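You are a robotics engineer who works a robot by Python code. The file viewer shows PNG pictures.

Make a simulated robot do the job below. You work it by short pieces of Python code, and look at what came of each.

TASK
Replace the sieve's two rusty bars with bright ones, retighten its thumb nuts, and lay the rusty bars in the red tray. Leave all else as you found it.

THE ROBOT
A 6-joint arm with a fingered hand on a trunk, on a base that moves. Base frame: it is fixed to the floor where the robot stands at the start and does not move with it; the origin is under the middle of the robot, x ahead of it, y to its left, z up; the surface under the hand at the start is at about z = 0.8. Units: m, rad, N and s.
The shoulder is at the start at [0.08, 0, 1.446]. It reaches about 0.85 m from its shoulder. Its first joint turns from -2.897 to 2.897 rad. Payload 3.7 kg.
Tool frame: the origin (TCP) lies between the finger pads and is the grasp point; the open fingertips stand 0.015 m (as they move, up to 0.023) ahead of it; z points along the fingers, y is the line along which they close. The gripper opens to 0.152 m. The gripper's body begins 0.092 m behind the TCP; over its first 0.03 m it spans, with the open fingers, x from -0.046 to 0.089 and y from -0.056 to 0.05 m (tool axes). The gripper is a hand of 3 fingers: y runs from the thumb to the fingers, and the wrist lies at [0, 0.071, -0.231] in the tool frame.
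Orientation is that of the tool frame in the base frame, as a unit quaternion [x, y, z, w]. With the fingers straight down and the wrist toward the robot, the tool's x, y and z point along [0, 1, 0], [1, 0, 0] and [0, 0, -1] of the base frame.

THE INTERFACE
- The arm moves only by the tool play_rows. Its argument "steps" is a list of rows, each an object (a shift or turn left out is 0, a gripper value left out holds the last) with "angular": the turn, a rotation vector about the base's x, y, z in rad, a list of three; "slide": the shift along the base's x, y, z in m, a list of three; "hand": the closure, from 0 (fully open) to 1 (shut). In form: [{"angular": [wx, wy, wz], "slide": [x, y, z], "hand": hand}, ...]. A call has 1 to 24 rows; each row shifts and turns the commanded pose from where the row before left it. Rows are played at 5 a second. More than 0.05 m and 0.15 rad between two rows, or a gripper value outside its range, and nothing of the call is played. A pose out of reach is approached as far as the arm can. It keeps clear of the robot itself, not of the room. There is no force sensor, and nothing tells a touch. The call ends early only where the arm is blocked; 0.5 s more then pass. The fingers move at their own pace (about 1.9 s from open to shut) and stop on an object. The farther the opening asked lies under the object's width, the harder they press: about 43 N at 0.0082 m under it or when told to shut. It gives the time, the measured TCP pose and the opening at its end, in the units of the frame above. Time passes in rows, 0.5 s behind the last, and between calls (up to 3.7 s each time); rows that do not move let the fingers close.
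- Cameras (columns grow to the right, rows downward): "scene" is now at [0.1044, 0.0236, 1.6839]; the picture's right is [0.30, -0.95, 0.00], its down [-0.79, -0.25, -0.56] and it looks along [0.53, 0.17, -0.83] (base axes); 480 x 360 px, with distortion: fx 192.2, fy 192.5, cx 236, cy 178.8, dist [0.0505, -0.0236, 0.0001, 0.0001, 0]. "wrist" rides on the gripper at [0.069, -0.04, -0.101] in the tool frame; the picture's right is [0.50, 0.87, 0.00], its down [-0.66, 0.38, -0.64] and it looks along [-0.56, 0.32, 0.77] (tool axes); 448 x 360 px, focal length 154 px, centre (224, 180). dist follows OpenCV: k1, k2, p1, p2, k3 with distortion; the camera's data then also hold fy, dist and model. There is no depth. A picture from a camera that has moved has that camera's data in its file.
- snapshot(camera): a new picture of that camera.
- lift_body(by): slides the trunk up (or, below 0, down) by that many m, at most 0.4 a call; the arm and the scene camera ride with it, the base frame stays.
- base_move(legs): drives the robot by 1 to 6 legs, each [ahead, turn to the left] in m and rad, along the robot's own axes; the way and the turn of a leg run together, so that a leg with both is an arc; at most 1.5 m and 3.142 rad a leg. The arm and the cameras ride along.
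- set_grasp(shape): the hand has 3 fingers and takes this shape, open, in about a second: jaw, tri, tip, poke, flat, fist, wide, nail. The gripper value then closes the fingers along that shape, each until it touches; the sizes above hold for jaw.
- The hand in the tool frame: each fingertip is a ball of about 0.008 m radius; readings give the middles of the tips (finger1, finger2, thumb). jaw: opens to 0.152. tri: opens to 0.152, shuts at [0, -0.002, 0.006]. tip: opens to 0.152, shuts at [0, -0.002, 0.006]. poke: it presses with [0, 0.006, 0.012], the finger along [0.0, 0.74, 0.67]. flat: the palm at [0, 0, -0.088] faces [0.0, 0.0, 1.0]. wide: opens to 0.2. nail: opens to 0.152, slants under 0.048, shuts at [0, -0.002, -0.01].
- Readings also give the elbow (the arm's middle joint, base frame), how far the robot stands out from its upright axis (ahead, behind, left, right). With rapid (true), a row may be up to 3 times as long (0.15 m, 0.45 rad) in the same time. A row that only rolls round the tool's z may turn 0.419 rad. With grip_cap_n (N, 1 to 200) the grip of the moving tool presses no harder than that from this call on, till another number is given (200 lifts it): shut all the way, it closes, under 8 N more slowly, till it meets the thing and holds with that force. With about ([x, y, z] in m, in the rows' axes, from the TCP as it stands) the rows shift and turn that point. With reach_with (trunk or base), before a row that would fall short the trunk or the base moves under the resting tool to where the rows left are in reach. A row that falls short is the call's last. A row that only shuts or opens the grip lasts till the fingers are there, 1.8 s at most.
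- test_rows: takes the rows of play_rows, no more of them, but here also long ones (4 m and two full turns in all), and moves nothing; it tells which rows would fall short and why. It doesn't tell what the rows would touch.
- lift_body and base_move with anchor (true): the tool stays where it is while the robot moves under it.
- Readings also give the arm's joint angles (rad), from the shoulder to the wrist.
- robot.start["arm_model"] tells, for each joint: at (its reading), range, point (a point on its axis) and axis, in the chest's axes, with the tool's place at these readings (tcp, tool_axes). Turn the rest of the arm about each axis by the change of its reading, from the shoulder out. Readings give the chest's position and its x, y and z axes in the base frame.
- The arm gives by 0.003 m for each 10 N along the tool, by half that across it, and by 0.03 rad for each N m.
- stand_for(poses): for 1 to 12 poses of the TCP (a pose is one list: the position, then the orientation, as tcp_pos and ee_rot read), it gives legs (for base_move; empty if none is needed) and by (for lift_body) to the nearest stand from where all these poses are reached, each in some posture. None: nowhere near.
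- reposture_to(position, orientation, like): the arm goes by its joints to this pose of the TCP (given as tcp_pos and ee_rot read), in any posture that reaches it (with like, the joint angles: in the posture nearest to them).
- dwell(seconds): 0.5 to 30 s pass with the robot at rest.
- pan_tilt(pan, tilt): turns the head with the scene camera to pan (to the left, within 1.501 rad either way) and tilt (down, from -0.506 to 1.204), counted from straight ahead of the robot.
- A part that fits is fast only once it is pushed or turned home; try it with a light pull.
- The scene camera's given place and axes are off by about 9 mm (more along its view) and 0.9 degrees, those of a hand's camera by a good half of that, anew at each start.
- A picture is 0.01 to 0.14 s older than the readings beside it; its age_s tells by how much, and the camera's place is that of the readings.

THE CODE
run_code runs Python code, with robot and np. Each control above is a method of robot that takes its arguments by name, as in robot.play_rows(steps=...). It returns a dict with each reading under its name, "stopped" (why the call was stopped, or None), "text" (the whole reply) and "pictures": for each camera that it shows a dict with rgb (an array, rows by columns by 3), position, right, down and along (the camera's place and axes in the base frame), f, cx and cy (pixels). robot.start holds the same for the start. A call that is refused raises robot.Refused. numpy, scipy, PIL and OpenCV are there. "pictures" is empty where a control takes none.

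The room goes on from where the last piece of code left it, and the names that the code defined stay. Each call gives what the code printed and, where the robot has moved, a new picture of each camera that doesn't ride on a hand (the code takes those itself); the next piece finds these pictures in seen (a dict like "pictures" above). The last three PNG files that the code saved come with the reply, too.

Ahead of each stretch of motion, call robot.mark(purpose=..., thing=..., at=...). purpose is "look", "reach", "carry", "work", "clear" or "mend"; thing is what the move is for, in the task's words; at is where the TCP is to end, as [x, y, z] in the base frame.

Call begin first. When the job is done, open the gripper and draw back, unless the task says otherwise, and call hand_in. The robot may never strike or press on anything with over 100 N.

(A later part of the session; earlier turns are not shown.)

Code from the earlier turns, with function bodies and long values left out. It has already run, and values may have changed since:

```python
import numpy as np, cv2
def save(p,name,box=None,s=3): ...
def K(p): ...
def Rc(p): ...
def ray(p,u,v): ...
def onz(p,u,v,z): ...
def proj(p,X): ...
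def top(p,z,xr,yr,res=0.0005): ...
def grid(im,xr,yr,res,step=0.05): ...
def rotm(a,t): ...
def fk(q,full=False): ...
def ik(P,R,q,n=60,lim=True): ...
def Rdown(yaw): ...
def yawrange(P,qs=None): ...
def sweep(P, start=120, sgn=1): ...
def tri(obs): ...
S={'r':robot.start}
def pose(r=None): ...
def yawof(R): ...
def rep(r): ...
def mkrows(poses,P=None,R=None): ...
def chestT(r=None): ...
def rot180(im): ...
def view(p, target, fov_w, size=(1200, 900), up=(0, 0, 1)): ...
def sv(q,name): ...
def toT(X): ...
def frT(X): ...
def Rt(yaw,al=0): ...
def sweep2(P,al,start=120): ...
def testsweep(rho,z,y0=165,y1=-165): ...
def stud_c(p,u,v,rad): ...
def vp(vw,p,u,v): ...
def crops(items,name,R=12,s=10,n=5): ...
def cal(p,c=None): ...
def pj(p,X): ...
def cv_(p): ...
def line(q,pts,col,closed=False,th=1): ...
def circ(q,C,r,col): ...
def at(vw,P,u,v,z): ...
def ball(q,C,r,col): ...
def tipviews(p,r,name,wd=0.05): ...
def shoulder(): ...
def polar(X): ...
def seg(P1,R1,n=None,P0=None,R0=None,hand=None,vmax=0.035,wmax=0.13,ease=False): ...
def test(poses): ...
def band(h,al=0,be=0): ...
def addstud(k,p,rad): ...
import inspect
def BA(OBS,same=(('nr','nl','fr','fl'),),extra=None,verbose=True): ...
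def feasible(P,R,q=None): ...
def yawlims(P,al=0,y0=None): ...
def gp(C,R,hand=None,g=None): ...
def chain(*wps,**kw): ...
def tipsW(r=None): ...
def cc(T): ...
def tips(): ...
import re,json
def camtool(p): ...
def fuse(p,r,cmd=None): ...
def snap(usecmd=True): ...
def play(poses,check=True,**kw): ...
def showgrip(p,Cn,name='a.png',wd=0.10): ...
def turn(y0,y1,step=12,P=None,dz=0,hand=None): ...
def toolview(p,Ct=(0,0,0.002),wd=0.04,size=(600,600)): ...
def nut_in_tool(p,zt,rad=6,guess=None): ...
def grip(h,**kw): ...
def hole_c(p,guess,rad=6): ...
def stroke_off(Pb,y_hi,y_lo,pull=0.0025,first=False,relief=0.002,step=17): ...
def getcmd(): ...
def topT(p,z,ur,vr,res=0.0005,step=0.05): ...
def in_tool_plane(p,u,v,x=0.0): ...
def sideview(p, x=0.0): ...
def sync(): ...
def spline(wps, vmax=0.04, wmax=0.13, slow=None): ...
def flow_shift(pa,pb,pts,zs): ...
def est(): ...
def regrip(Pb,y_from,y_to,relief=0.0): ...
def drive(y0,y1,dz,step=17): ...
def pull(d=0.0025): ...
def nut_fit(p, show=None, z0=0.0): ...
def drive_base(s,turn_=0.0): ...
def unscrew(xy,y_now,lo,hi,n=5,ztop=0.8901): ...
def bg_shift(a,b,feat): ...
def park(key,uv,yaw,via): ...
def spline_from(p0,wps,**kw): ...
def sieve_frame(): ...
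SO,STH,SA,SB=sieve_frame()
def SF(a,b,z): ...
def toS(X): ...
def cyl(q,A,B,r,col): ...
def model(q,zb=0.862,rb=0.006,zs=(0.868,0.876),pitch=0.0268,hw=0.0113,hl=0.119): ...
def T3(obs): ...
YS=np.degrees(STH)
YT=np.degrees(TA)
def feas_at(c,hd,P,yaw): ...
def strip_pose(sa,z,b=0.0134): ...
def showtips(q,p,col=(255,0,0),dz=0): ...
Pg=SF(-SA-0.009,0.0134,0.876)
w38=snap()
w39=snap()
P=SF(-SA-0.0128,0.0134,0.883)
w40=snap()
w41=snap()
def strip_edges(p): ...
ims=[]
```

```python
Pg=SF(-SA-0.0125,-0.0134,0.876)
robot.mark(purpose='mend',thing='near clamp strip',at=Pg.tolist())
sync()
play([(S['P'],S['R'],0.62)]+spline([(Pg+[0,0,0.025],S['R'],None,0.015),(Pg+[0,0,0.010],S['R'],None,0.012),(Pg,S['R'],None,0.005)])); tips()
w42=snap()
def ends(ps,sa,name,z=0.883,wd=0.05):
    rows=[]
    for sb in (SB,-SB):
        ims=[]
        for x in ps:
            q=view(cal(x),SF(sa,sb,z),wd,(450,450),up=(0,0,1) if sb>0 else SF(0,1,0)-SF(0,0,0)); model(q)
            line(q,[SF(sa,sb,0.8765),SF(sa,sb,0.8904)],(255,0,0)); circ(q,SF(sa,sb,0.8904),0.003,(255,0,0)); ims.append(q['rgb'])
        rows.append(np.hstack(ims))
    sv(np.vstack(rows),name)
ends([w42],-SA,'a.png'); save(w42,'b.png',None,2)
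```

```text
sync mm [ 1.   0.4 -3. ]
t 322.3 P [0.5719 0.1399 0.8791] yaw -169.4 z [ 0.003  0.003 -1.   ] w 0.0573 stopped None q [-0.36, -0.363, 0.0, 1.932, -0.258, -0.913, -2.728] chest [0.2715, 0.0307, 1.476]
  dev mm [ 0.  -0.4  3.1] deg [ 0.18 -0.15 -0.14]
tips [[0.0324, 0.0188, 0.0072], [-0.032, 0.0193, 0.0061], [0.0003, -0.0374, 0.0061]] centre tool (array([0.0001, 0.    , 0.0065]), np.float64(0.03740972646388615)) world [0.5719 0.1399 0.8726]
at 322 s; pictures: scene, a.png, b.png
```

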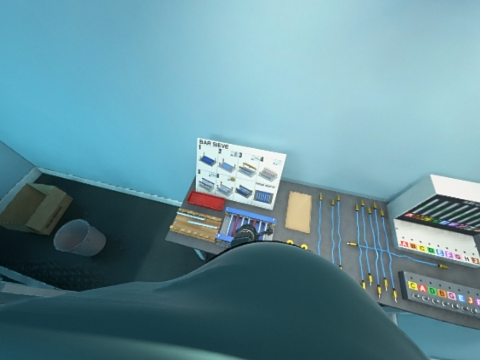

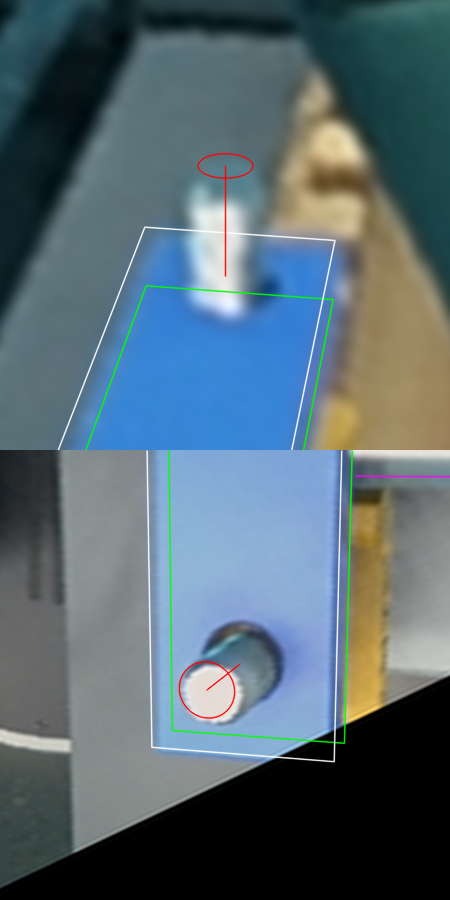

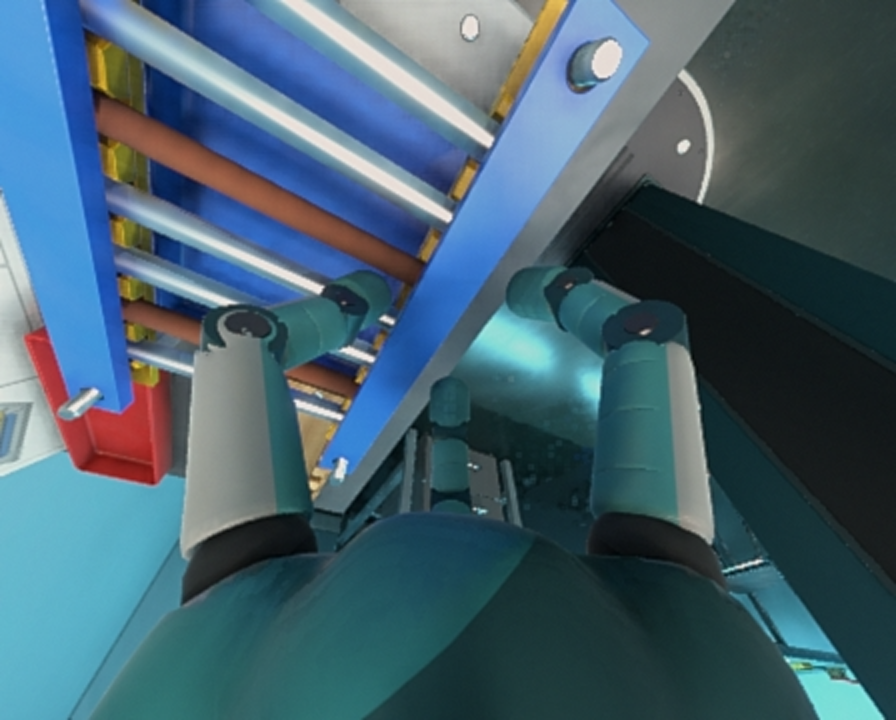

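```python
sync()
play([(Pg,S['R'],None)],check=False); tips()
grip(1.0,grip_cap_n=25); tips()
w43=snap()
play([(Pg+SF(0,-0.0006,0)-SF(0,0,0)+[0,0,dz],S['R'],None) for dz in (0.002,0.004,0.006)],check=False); tips()
w44=snap()
ends([w42,w43,w44],-SA,'a.png')
```

```text
sync mm [-1.   0.   2.8]
t 322.9 P [0.5714 0.1416 0.8767] yaw -169.4 z [ 0.003  0.003 -1.   ] w 0.0573 stopped None q [-0.36, -0.358, 0.0, 1.92, -0.26, -0.904, -2.726] chest [0.2716, 0.0307, 1.476]
  dev mm [-0.5  1.3  0.7] deg [ 0.18 -0.15 -0.14]
tips [[0.0324, 0.0188, 0.0072], [-0.032, 0.0193, 0.0061], [0.0003, -0.0374, 0.0061]] centre tool (array([0.0001, 0.    , 0.0065]), np.float64(0.03740972646388615)) world [0.5714 0.1416 0.8702]
t 325.0 P [0.5723 0.1409 0.877 ] yaw -169.4 z [ 0.003  0.003 -1.   ] w 0.0202 stopped None q [-0.36, -0.36, 0.0, 1.922, -0.26, -0.906, -2.726] chest [0.2699, 0.0304, 1.4765]
  dev mm [0.4 0.6 1. ] deg [ 0.18 -0.15 -0.14]
tips [[0.0083, 0.005, 0.0082], [-0.0088, 0.0052, 0.0073], [-0.0007, -0.0307, 0.0071]] centre tool (array([-0.0004, -0.0118,  0.0075]), np.float64(0.01892246344116573)) world [0.5838 0.1435 0.8695]
t 325.9 P [0.5696 0.1399 0.8802] yaw -169.4 z [-0.006 -0.001 -1.   ] w 0.0211 stopped None q [-0.353, -0.363, 0.0, 1.937, -0.25, -0.922, -2.742] chest [0.2709, 0.0316, 1.4754]
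  dev mm [-2.4  0.2 -1.8] deg [-0.03  0.32 -0.14]
tips [[0.0056, 0.0029, 0.006], [-0.0055, 0.0027, 0.0049], [0.0002, -0.0292, 0.0062]] centre tool (array([ 0.0003, -0.0127,  0.0057]), np.float64(0.01648291383881066)) world [0.5821 0.1419 0.8745]
at 326 s; pictures: scene, a.png
```

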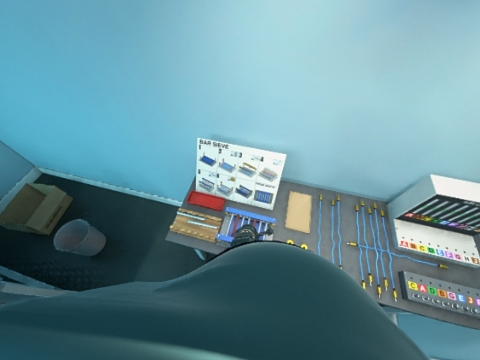

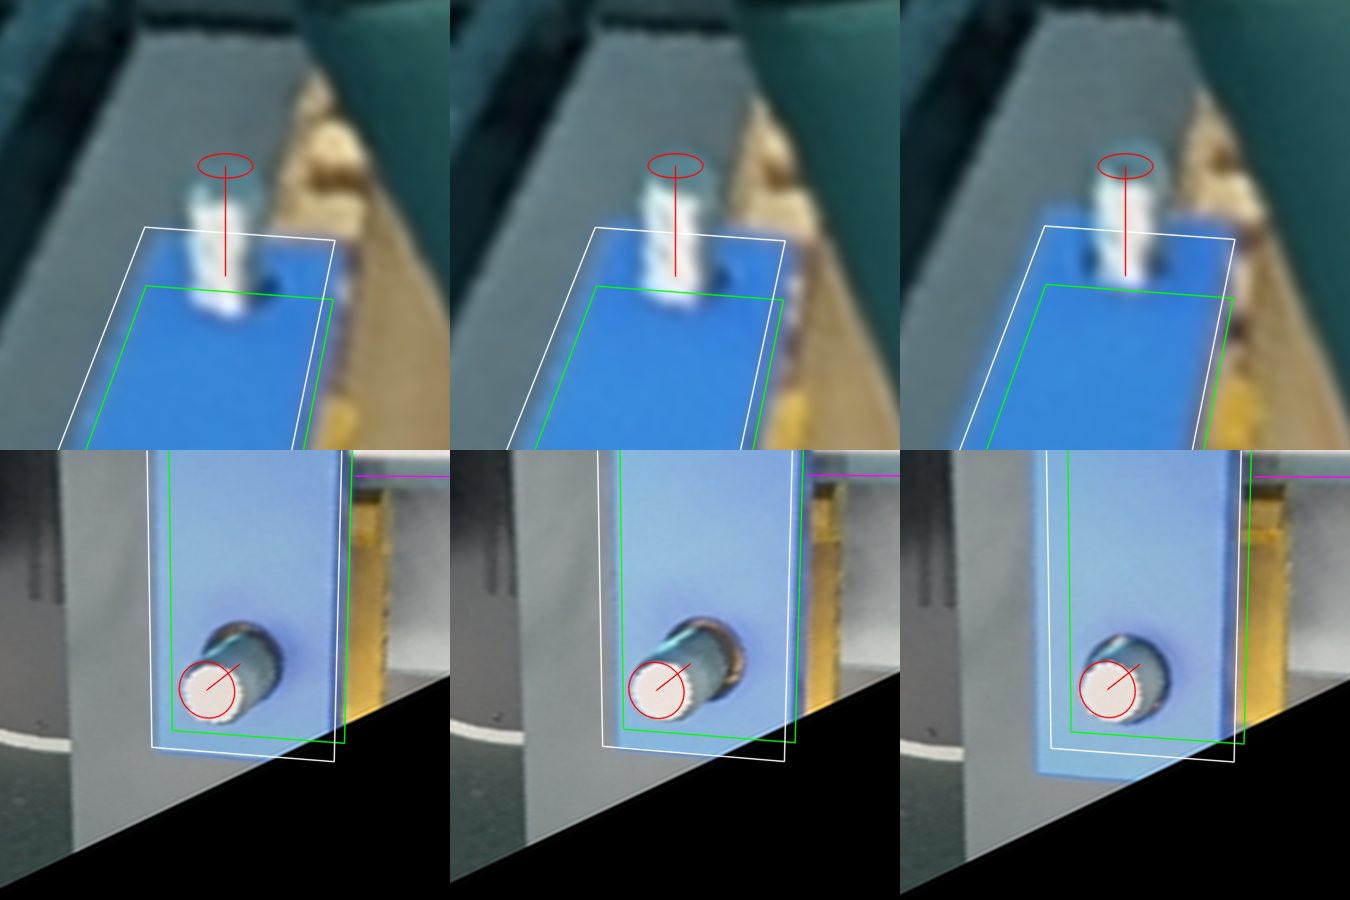

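```python
AV=SF(1,0,0)-SF(0,0,0); BV=SF(0,1,0)-SF(0,0,0)
GS=np.array([0,-0.0127,0.006])
def pinch(C,roll,yaw=None):
    R=rotm(AV,np.radians(roll))@Rt(YS+180 if yaw is None else yaw); return (np.array(C)-R@GS,R,None)
C0=S['P']+S['R']@GS; print(toS(C0))
play([pinch(C0+[0,0,0.0015],1.0),pinch(C0+[0,0,0.003],2.0),pinch(C0+[0,0,0.005],3.0)]); tips()
w45=snap()
ends([w43,w44,w45],-SA,'a.png')
```

```text
[-0.0658 -0.014   0.876 ]
t 326.8 P [0.5721 0.1398 0.8869] yaw -169.3 z [-0.006  0.049 -0.999] w 0.021 stopped None q [-0.29, -0.374, 0.0, 1.969, -0.157, -0.909, -2.82] chest [0.2708, 0.0318, 1.4755]
  dev mm [ 0.1  0.4 -0.1] deg [-0.13 -0.21  0.02]
tips [[0.0056, 0.0029, 0.006], [-0.0055, 0.0027, 0.0049], [0.0002, -0.0292, 0.0062]] centre tool (array([ 0.0003, -0.0127,  0.0057]), np.float64(0.01648291383881066)) world [0.5846 0.1421 0.8812]
at 327 s; pictures: scene, a.png
```

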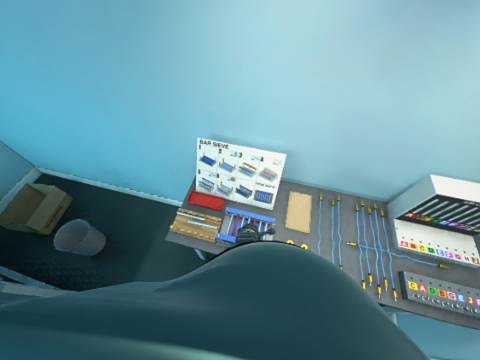

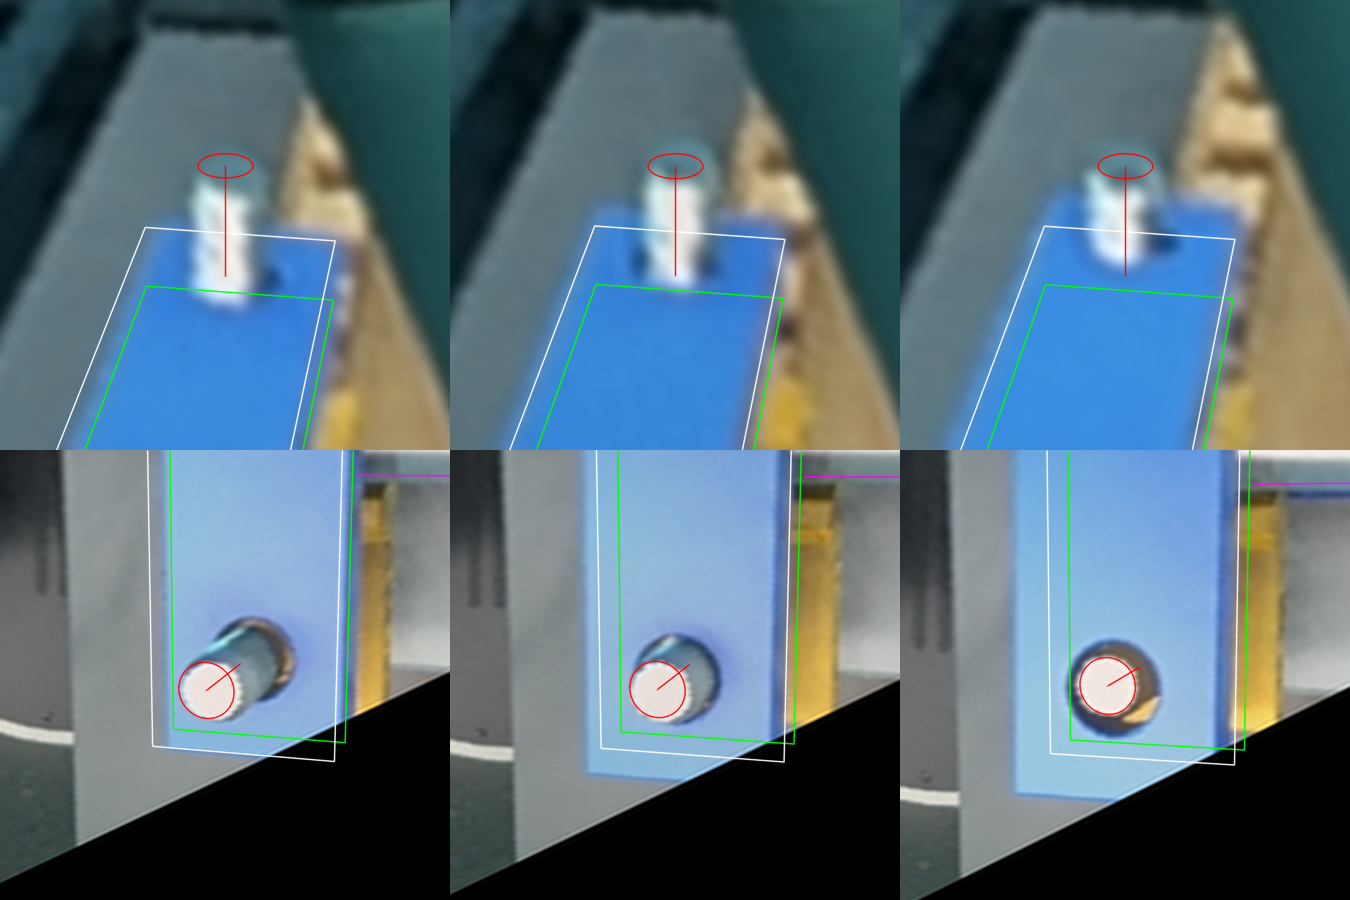

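```python
C1=C0-0.0009*AV
play([pinch(C1+[0,0,0.006],4.0),pinch(C1+[0,0,0.0075],5.0),pinch(C1+[0,0,0.009],6.0)]); tips()
w46=snap()
ends([w44,w45,w46],-SA,'a.png',z=0.887); save(w46,'b.png',None,2)
```

```text
t 327.5 P [0.5722 0.1385 0.8886] yaw -169.2 z [-0.013  0.073 -0.997] w 0.021 stopped None q [-0.258, -0.377, 0.0, 1.972, -0.106, -0.901, -2.862] chest [0.2711, 0.0313, 1.4755]
  dev mm [ 1.  -0.4 -2.4] deg [-1.73 -0.4   0.1 ]
tips [[0.0056, 0.0029, 0.006], [-0.0055, 0.0027, 0.0049], [0.0002, -0.0292, 0.0062]] centre tool (array([ 0.0003, -0.0127,  0.0057]), np.float64(0.01648291383881066)) world [0.5847 0.141  0.8829]
at 328 s; pictures: scene, a.png, b.png
```

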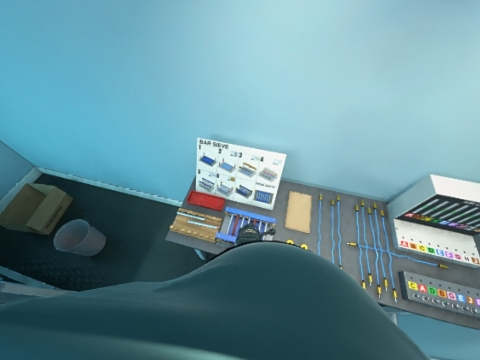

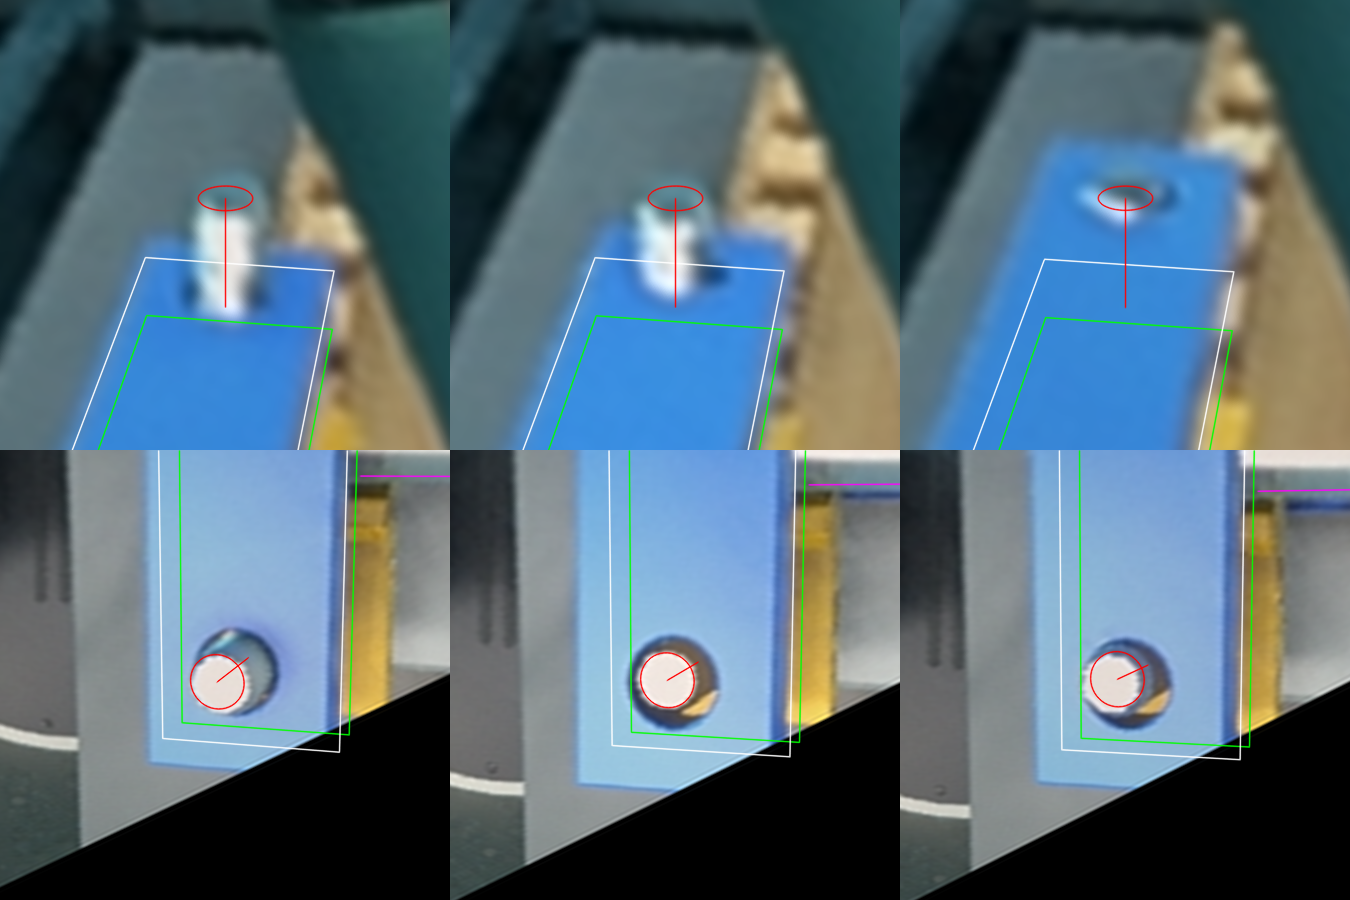

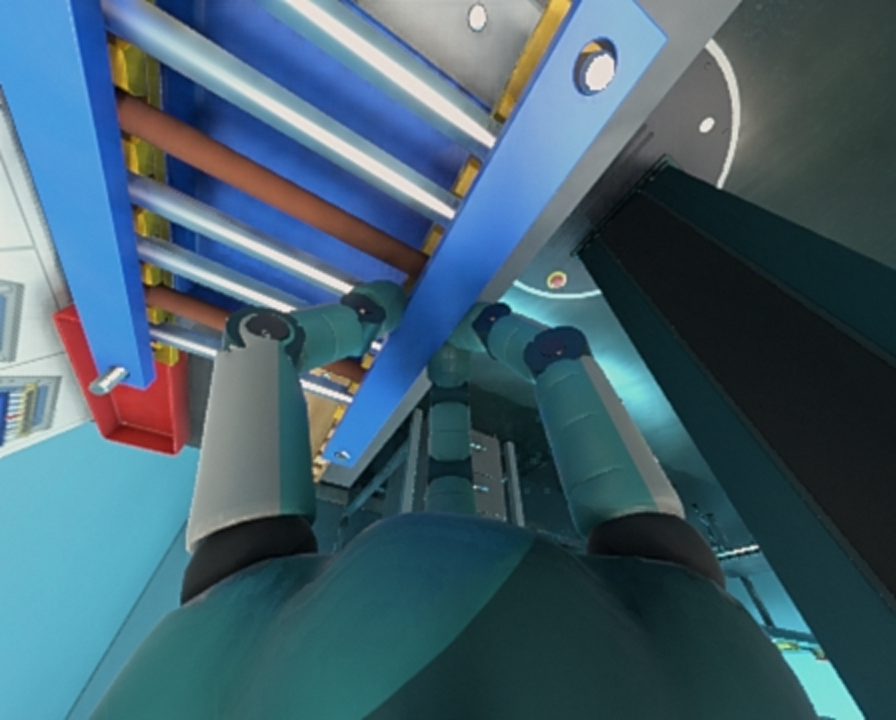

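```python
print(S['r']['text']); print(robot.test_rows(steps=[{'slide':[0,0,0]}])['text']); print(getcmd(),S['P'])
Pc,Rc_=camtool({'position':w46['given'][0],'right':w46['given'][1][:,0],'down':w46['given'][1][:,1],'along':w46['given'][1][:,2]}); print(Pc,Rc_[:,2])
x=robot.snapshot(camera='wrist')['pictures']['wrist']; print(camtool(x)[0],camtool(x)[1][:,2])
x=fuse(x,S['r']); ends([w46,x],-SA,'a.png',z=0.887)
```

```text
time: 327.5
tcp_pos: [0.5722, 0.1385, 0.8886]
ee_rot: [0.77, -0.637, -0.028, -0.024]
gripper_width: 0.021
shape: jaw
fingertips: [[0.0056, 0.0029, 0.006], [-0.0055, 0.0027, 0.0049], [0.0002, -0.0292, 0.0062]]
joint angles: [-0.258, -0.377, 0.0, 1.972, -0.106, -0.901, -2.862]
elbow: [0.264, 0.0062, 1.1466]
joints allow a turn about the tool's z of: [1.745, 0.0]
trunk travel left (down, up): [-0.837, 0.003]
robot x, y, heading: [0.2717, 0.0331, 0.152]
stands out: [0.387, 0.268, 0.304, 0.304]
chest position: [0.2711, 0.0313, 1.4755]
chest axes: [[0.9891, 0.1475, 0.0], [-0.1475, 0.9891, -0.0001], [0.0, 0.0001, 1.0]]
head pan, tilt: [0.307, 0.979]
every row is in reach
fingertips at the last pose, as now bent (base frame): [[0.569, 0.134, 0.882], [0.567, 0.144, 0.884], [0.6, 0.144, 0.883]]
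[0.571  0.1387 0.8887] [0.5712 0.1389 0.891 ]
[0.5718 0.1409 0.888 ] [-0.0131  0.0736 -0.9972]
[0.5718 0.1409 0.888 ] [-0.0131  0.0736 -0.9972]
at 328 s; pictures: scene, a.png
```

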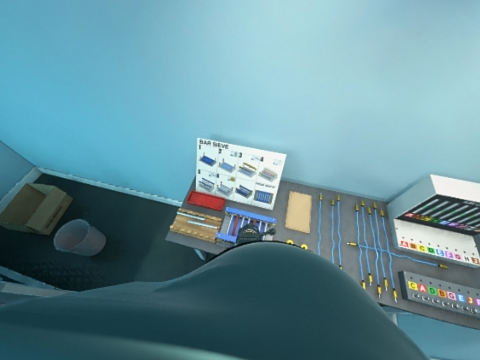

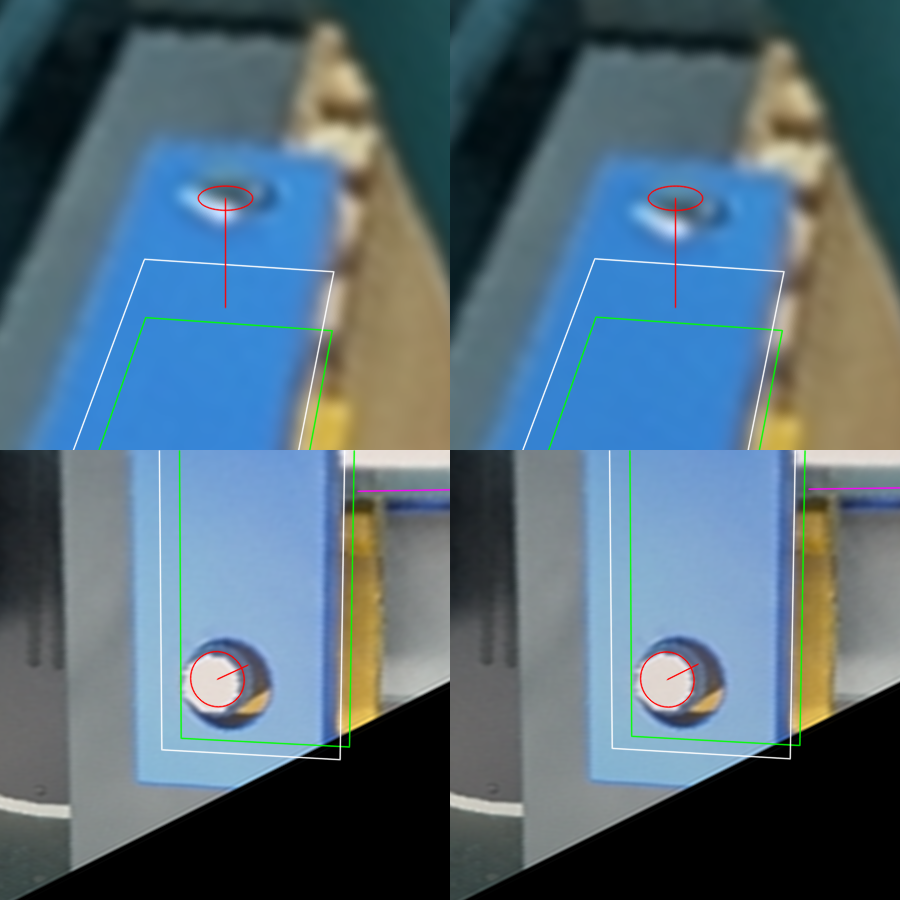

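```python
def tt(rows):
    t=robot.test_rows(steps=rows)['text']; T=np.array(json.loads(re.search(r'base frame\): (\[\[.*\]\])',t).group(1))); return T.mean(0)
T0_=tt([{'slide':[0,0,0]}])
for d in (0.0005,0.001,0.0015,0.0025):
    print(d,(tt([{'slide':[0,0,d]}]*10)-T0_)*1000)
print(inspect.getsource(type(robot))[:200] if False else '')
```

```text
0.0005 [0. 0. 5.]
0.001 [ 0.  0. 10.]
0.0015 [ 0.  0. 15.]
0.0025 [ 0.  0. 25.]
at 328 s; pictures: scene
```

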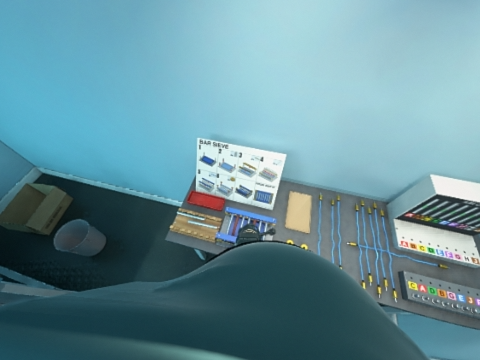

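```python
S['R']=rotm(AV,np.radians(4.3))@Rt(YS+180); sync()
P=S['P']-0.0006*AV
play([(P+[0,0,dz],S['R'],None) for dz in (0.003,0.007,0.012,0.018,0.026)]); tips()
w47=snap(); print(getcmd(),S['P'])
ends([w46,w47],-SA,'a.png',z=0.90,wd=0.07); save(w47,'b.png',None,2)
```

```text
sync mm [-0.2  0.  -2.3]
Traceback (most recent call last):
  File "code86", line 4, in <module>
    play([(P+[0,0,dz],S['R'],None) for dz in (0.003,0.007,0.012,0.018,0.026)]); tips()
    ~~~~^^^^^^^^^^^^^^^^^^^^^^^^^^^^^^^^^^^^^^^^^^^^^^^^^^^^^^^^^^^^^^^^^^^^^^
  File "code26", line 27, in play
    if not t.startswith('every row'): raise RuntimeError(t)
                                      ^^^^^^^^^^^^^^^^^^^^^
RuntimeError: would fall short: row 1, 2, 3, 4, 5 (row 1: the arm would meet the robot's body; short by 0.003 m and 0.0 rad; the last pose is in reach with the trunk moved by -0.05 m; with reach_with the robot looks for a place from which the rows are in reach)
fingertips at the last pose, as now bent (base frame): [[0.569, 0.133, 0.908], [0.567, 0.144, 0.91], [0.599, 0.144, 0.909]]
at 328 s; pictures: scene
```

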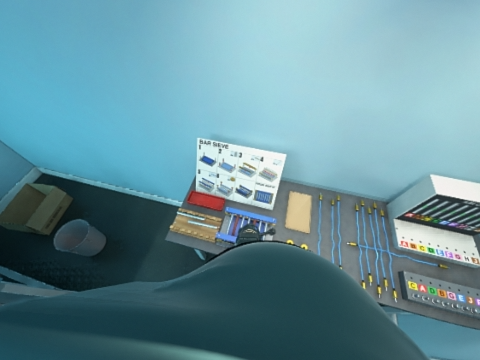

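```python
def pinch(C,roll,pitch=0,yaw=None):
    R=rotm(BV,np.radians(pitch))@rotm(AV,np.radians(roll))@Rt(YS+180 if yaw is None else yaw); return (np.array(C)-R@GS,R,None)
C2=S['P']+S['R']@GS-0.0006*AV
path=[pinch(C2+[0,0,dz],4.3,pt) for dz,pt in ((0.002,1.5),(0.006,2.5),(0.011,2.5),(0.017,2.5),(0.026,2.5))]
play(path); tips()
w47=snap(); print(getcmd(),S['P'])
ends([w46,w47],-SA,'a.png',z=0.90,wd=0.07); save(w47,'b.png',None,2)
```

```text
t 329.0 P [0.5701 0.1397 0.9149] yaw -169.3 z [-0.055  0.071 -0.996] w 0.0211 stopped None q [-0.237, -0.363, 0.0, 2.079, -0.07, -1.056, -2.899] chest [0.2712, 0.0312, 1.4755]
  dev mm [-0.6  0.9 -0.3] deg [ 0.34 -0.1   0.03]
tips [[0.0056, 0.0029, 0.006], [-0.0055, 0.0027, 0.0049], [0.0002, -0.0292, 0.0062]] centre tool (array([ 0.0003, -0.0127,  0.0057]), np.float64(0.01648291383881066)) world [0.5824 0.142  0.9089]
[0.5709 0.1386 0.9154] [0.5707 0.1388 0.9152]
at 329 s; pictures: scene, a.png, b.png
```

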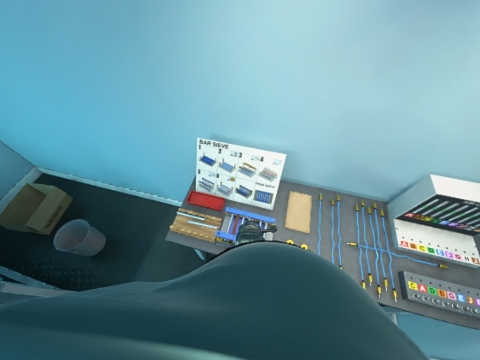

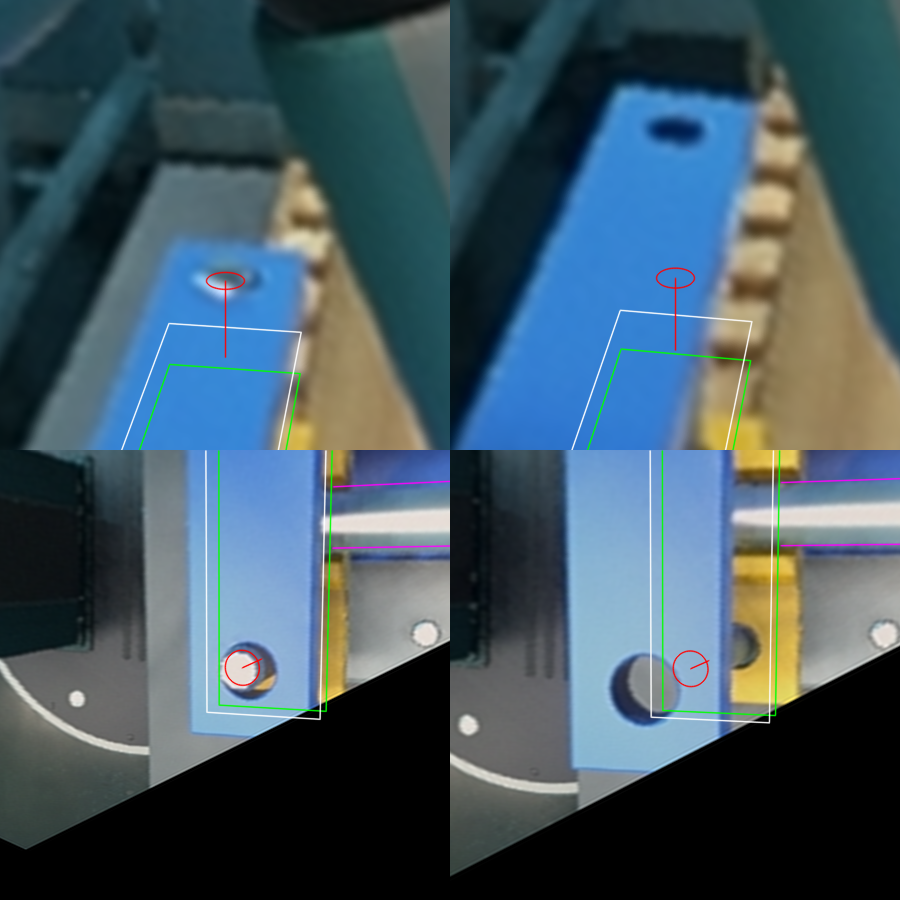

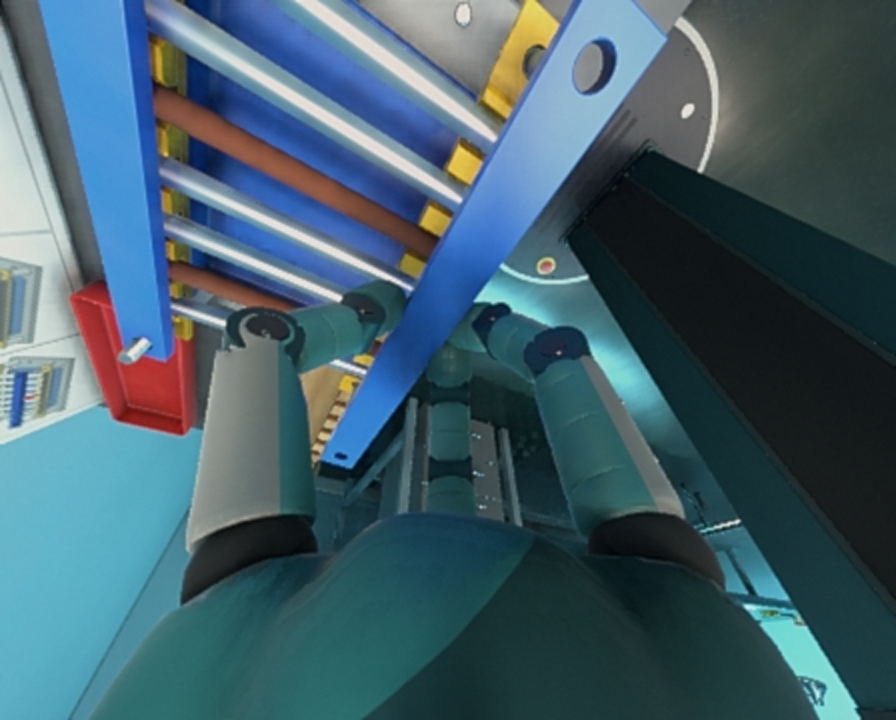

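```python
Rs=Rt(YS+180); RREL=Rs.T@rotm(AV,np.radians(4.3))@Rs
def sp(C,yaw,v=None,rrel=None):
    R=Rt(yaw)@(RREL if rrel is None else rrel); o=(np.array(C)-R@GS,R,None); return o+((v,) if v else ())
PADB=frT([0.834,-0.221,0.8125])
R1=rotm(BV,np.radians(2.5))@Rt(182)@RREL
path=spline([(SF(-0.045,-0.05,0.93)-R1@GS,R1,None),sp(frT([0.68,-0.14,0.94]),145),sp(frT([0.77,-0.21,0.945]),108),sp(PADB+[0,0,0.135],YT+90,0.02)],vmax=0.028,wmax=0.10)
print(len(path)); test(path)
```

```text
18
every row is in reach
fingertips at the last pose, as now bent (base frame): [[0.854, -0.037, 0.947], [0.864, -0.035, 0.949], [0.865, -0.067, 0.947]]
at 329 s; pictures: scene
```

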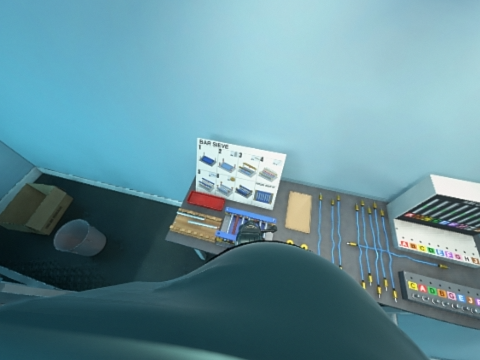

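```python
robot.mark(purpose='carry',thing='near clamp strip (to the pad)',at=sp(PADB,YT+90)[0].tolist())
play(path); tips()
w48=snap(); save(w48,'a.png',None,2)
sv(topT(cal(w48),0.803,(0.58,1.0),(-0.32,-0.08),0.0005,0.02),'b.png')
```

```text
t 333.2 P [ 0.8603 -0.0386  0.9536] yaw 101.4 z [ 0.079  0.014 -0.997] w 0.0211 stopped None q [0.18, 0.576, 0.0, 1.03, -0.675, -1.391, -1.721] chest [0.271, 0.0313, 1.4755]
  dev mm [ 2.  -0.1  0.1] deg [-0.05 -0.31 -0.09]
tips [[0.0056, 0.0029, 0.006], [-0.0055, 0.0027, 0.0049], [0.0002, -0.0292, 0.0062]] centre tool (array([ 0.0003, -0.0127,  0.0057]), np.float64(0.01648291383881066)) world [ 0.8629 -0.0511  0.9479]
at 333 s; pictures: scene, a.png, b.png
```

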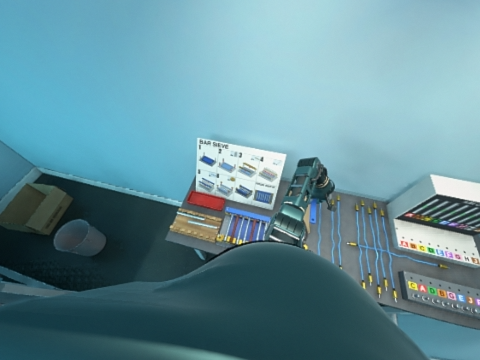

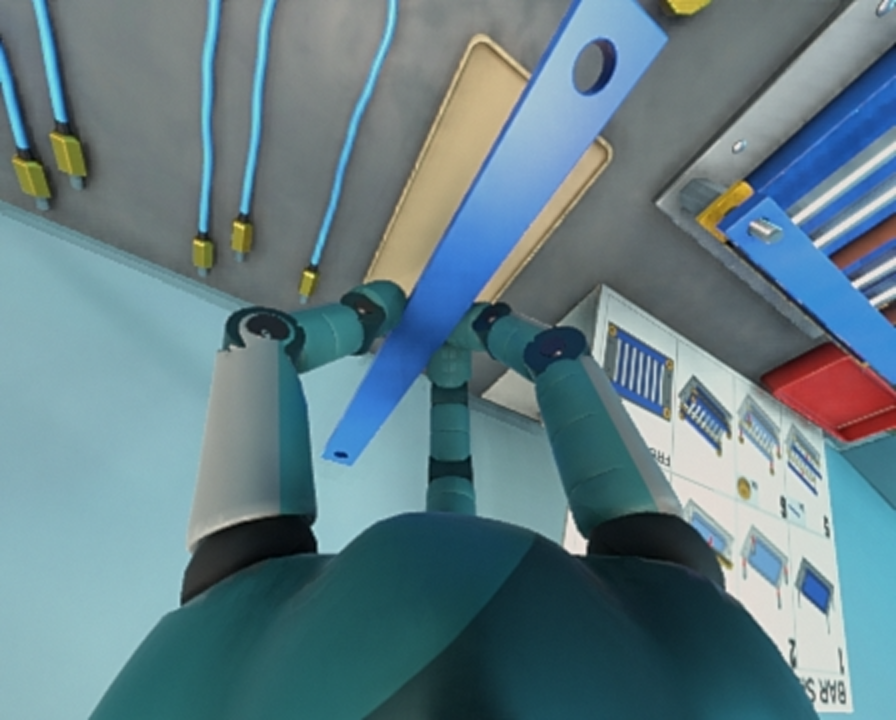

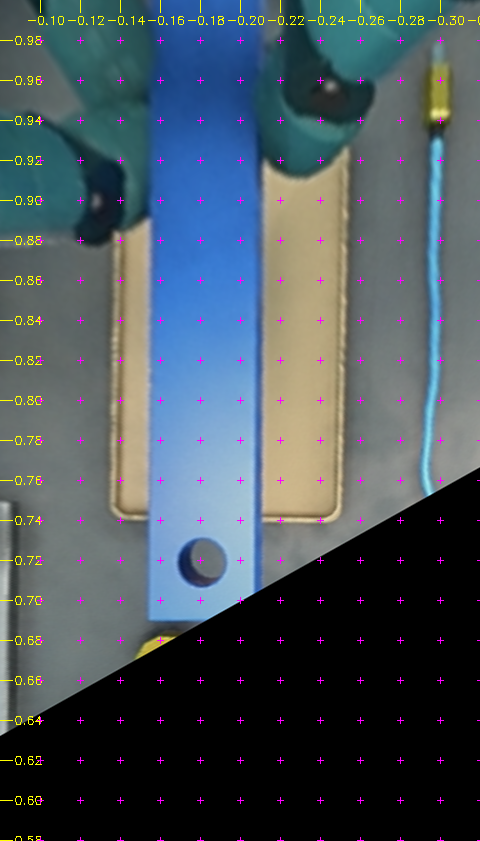

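```python
def trunk(by):
    r=robot.lift_body(by=by); rep(r); S['P']=S['P']+[0,0,by]; P=getcmd(); print('trunk: cmd diff',((P-S['P'])*1000).round(1)); S['P']=P
trunk(-0.12)
PADB=frT([0.834,-0.217,0.8125])
play([sp(PADB+[0,0,dz],YT+90) for dz in (0.008,0.003,0.0)]); tips()
a=snap()
robot.mark(purpose='clear',thing='near clamp strip',at=(PADB+[0,0,0.1]).tolist())
grip(0.68); tips()
b=snap()
sv(np.hstack([cv2.resize(x['rgb'],None,fx=2,fy=2,interpolation=cv2.INTER_CUBIC) for x in (a,b)]),'a.png')
```

```text
t 335.1 P [ 0.8601 -0.0395  0.834 ] yaw 101.4 z [ 0.079  0.014 -0.997] w 0.0211 stopped None q [0.178, 0.576, 0.0, 1.035, -0.674, -1.396, -1.723] chest [0.2715, 0.0297, 1.3559]
trunk: cmd diff [ 1.8 -0.8  0.5]
t 336.1 P [ 0.8572 -0.0352  0.8193] yaw 101.4 z [ 0.079  0.012 -0.997] w 0.0211 stopped None q [0.171, 0.574, 0.0, 0.977, -0.684, -1.353, -1.679] chest [0.2695, 0.0312, 1.3565]
  dev mm [-0.3 -0.6  0.8] deg [-0.16 -0.33 -0.09]
tips [[0.0056, 0.0029, 0.006], [-0.0055, 0.0027, 0.0049], [0.0002, -0.0292, 0.0062]] centre tool (array([ 0.0003, -0.0127,  0.0057]), np.float64(0.01648291383881066)) world [ 0.8598 -0.0477  0.8136]
t 337.6 P [ 0.8565 -0.0335  0.8209] yaw 101.4 z [ 0.077  0.014 -0.997] w 0.0571 stopped None q [0.169, 0.576, 0.0, 0.979, -0.682, -1.36, -1.682] chest [0.269, 0.0315, 1.3566]
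  dev mm [-1.   1.1  2.4] deg [-0.06 -0.2  -0.09]
tips [[0.0342, 0.0205, 0.0043], [-0.0275, 0.016, 0.0066], [-0.0001, -0.0372, 0.0055]] centre tool (array([ 0.0048, -0.001 ,  0.0055]), np.float64(0.03648235297294912)) world [ 0.8525 -0.0354  0.8153]
at 338 s; pictures: scene, a.png
```

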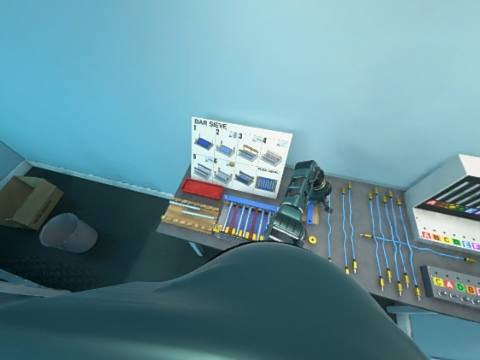

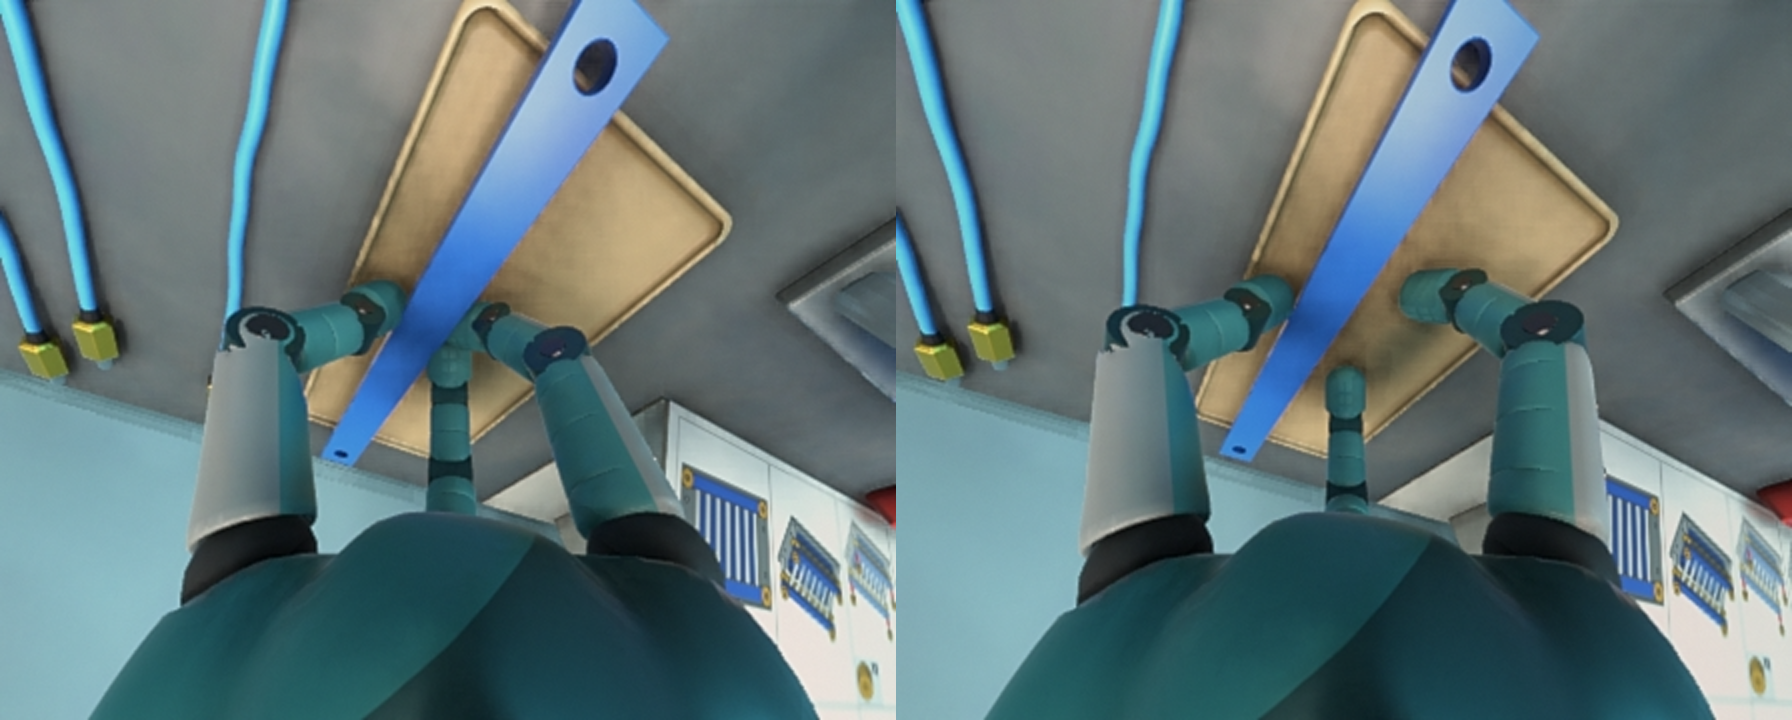

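```python
wpadB=b
def at_tool(C,g,R,hand=None,v=None):
    o=(np.array(C)-R@np.array(g),R,hand); return o+((v,) if v else ())
Rp=lambda pitch,roll=0: rotm(BV,np.radians(pitch))@rotm(AV,np.radians(roll))@Rt(YS+180)
TH=np.array([0,-0.032,0.006])       # thumb tip at its touch
Cth=SF(SA+0.0193,0,0.8735)
robot.mark(purpose='reach',thing='far clamp strip',at=at_tool(Cth,TH,Rp(5))[0].tolist())
P=S['P'].copy()
path=spline([(P+[0,0,0.02],S['R'],0.66,0.012),(frT([0.81,-0.19,0.90]),Rt(112),0.62),(frT([0.745,-0.10,0.935]),Rt(150),0.62),at_tool(Cth+[0,0,0.04],TH,Rp(5),0.62),at_tool(Cth+[0,0,0.012],TH,Rp(5),0.62,0.015)])
play(path); tips()
w49=snap(); save(w49,'a.png',None,2)
q=view(cal(w49),SF(SA,0,0.876),0.13); model(q); showtips(q,w49); showtips(q,w49,(255,255,0),-0.012); sv(q,'b.png'); print([toS(t) for t in tipsW()])
```

```text
t 341.9 P [0.6994 0.1784 0.8954] yaw -169.2 z [-0.086 -0.01  -0.996] w 0.0577 stopped None q [-0.248, 0.145, 0.0, 1.979, -0.115, -1.52, -2.962] chest [0.2711, 0.0301, 1.3565]
  dev mm [-0.1  0.4  1.1] deg [0.39 0.   0.09]
tips [[0.0336, 0.0187, 0.0055], [-0.0325, 0.0191, 0.0067], [-0.0003, -0.0374, 0.0057]] centre tool (array([0.0004, 0.0004, 0.006 ]), np.float64(0.037853558570276793)) world [0.6985 0.1778 0.8895]
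[array([ 0.0349, -0.0332,  0.8913]), array([0.0343, 0.0329, 0.8906]), array([0.0907, 0.0008, 0.8865])]
at 342 s; pictures: scene, a.png, b.png
```

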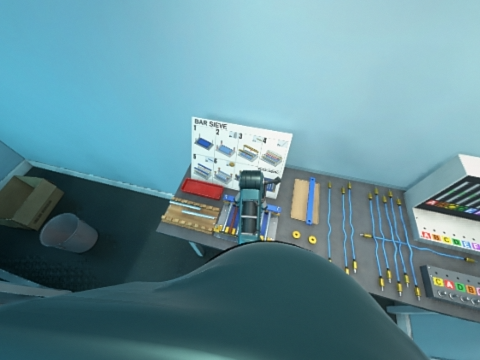

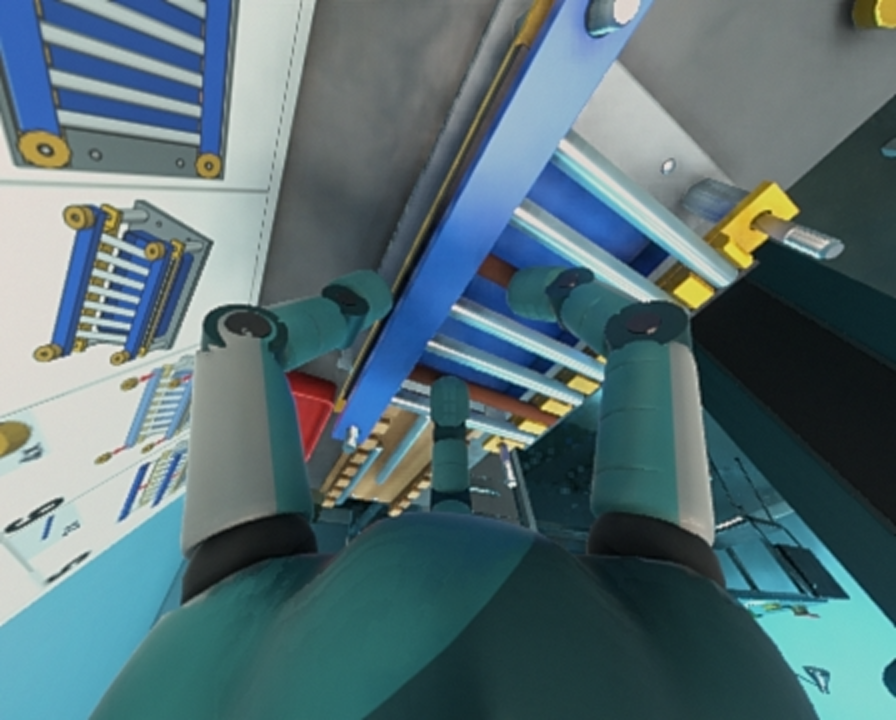

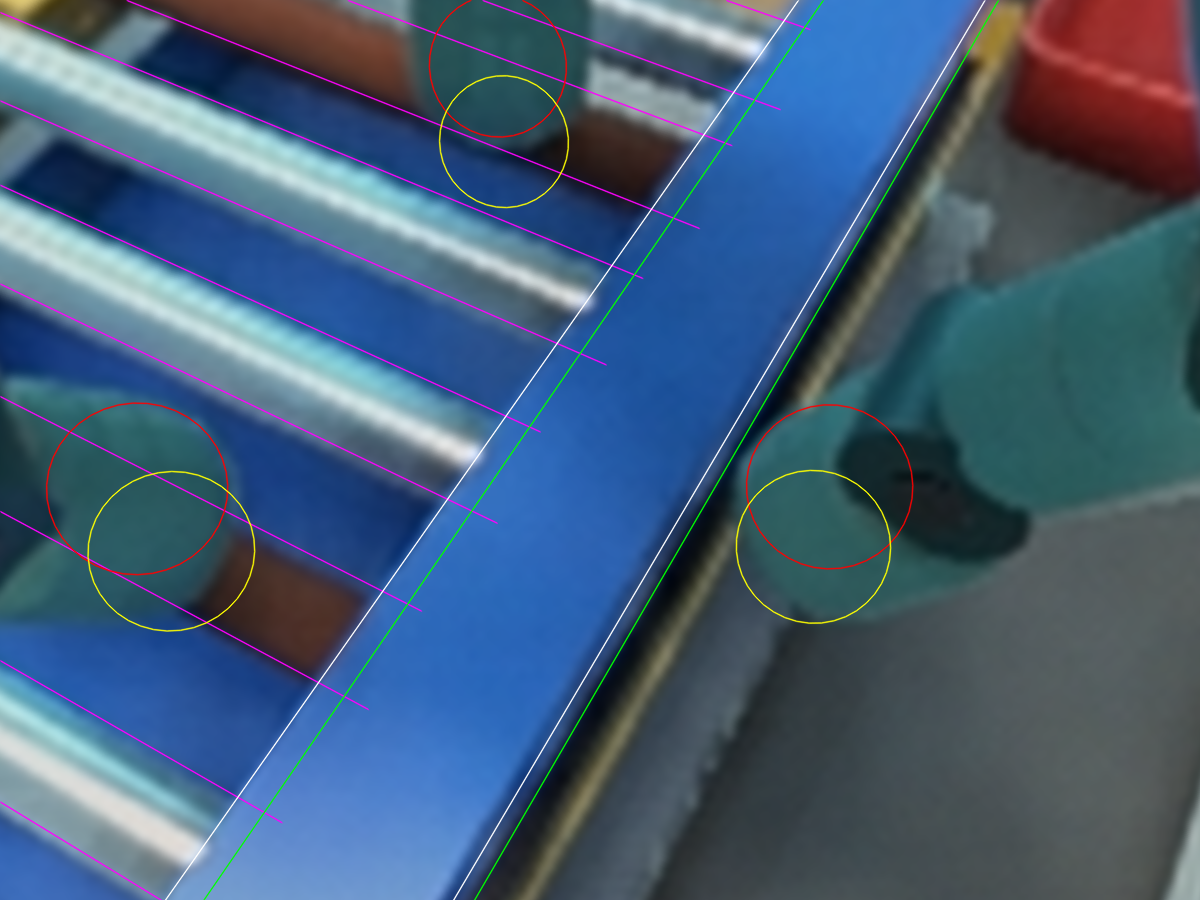

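```python
play([at_tool(Cth+[0,0,0.005],TH,Rp(5)),at_tool(Cth,TH,Rp(5))])
grip(0.86,grip_cap_n=8); tips(); print([toS(t) for t in tipsW()])
w50=snap()
q=view(cal(w50),SF(SA,0,0.876),0.11); model(q); showtips(q,w50); sv(q,'b.png')
```

```text
t 342.8 P [0.7005 0.1783 0.8843] yaw -169.3 z [-0.083 -0.009 -0.997] w 0.0577 stopped None q [-0.25, 0.129, 0.0, 1.95, -0.119, -1.475, -2.955] chest [0.271, 0.0301, 1.3565]
  dev mm [1.  0.3 2. ] deg [ 0.4  -0.16 -0.07]
t 344.1 P [0.7019 0.1787 0.8842] yaw -169.3 z [-0.08  -0.009 -0.997] w 0.034 stopped None q [-0.248, 0.131, 0.0, 1.95, -0.117, -1.471, -2.955] chest [0.2723, 0.0311, 1.3555]
  dev mm [2.4 0.7 1.9] deg [ 0.41 -0.32 -0.07]
tips [[0.0149, 0.0074, 0.0015], [-0.0145, 0.0086, 0.0021], [0.0003, -0.0256, 0.0058]] centre tool (array([-0.0004, -0.0056,  0.0031]), np.float64(0.0200298737985146)) world [0.7069 0.18   0.8808]
[array([ 0.0489, -0.0146,  0.8832]), array([0.0477, 0.0148, 0.8829]), array([ 0.0815, -0.    ,  0.8764])]
at 344 s; pictures: scene, b.png
```

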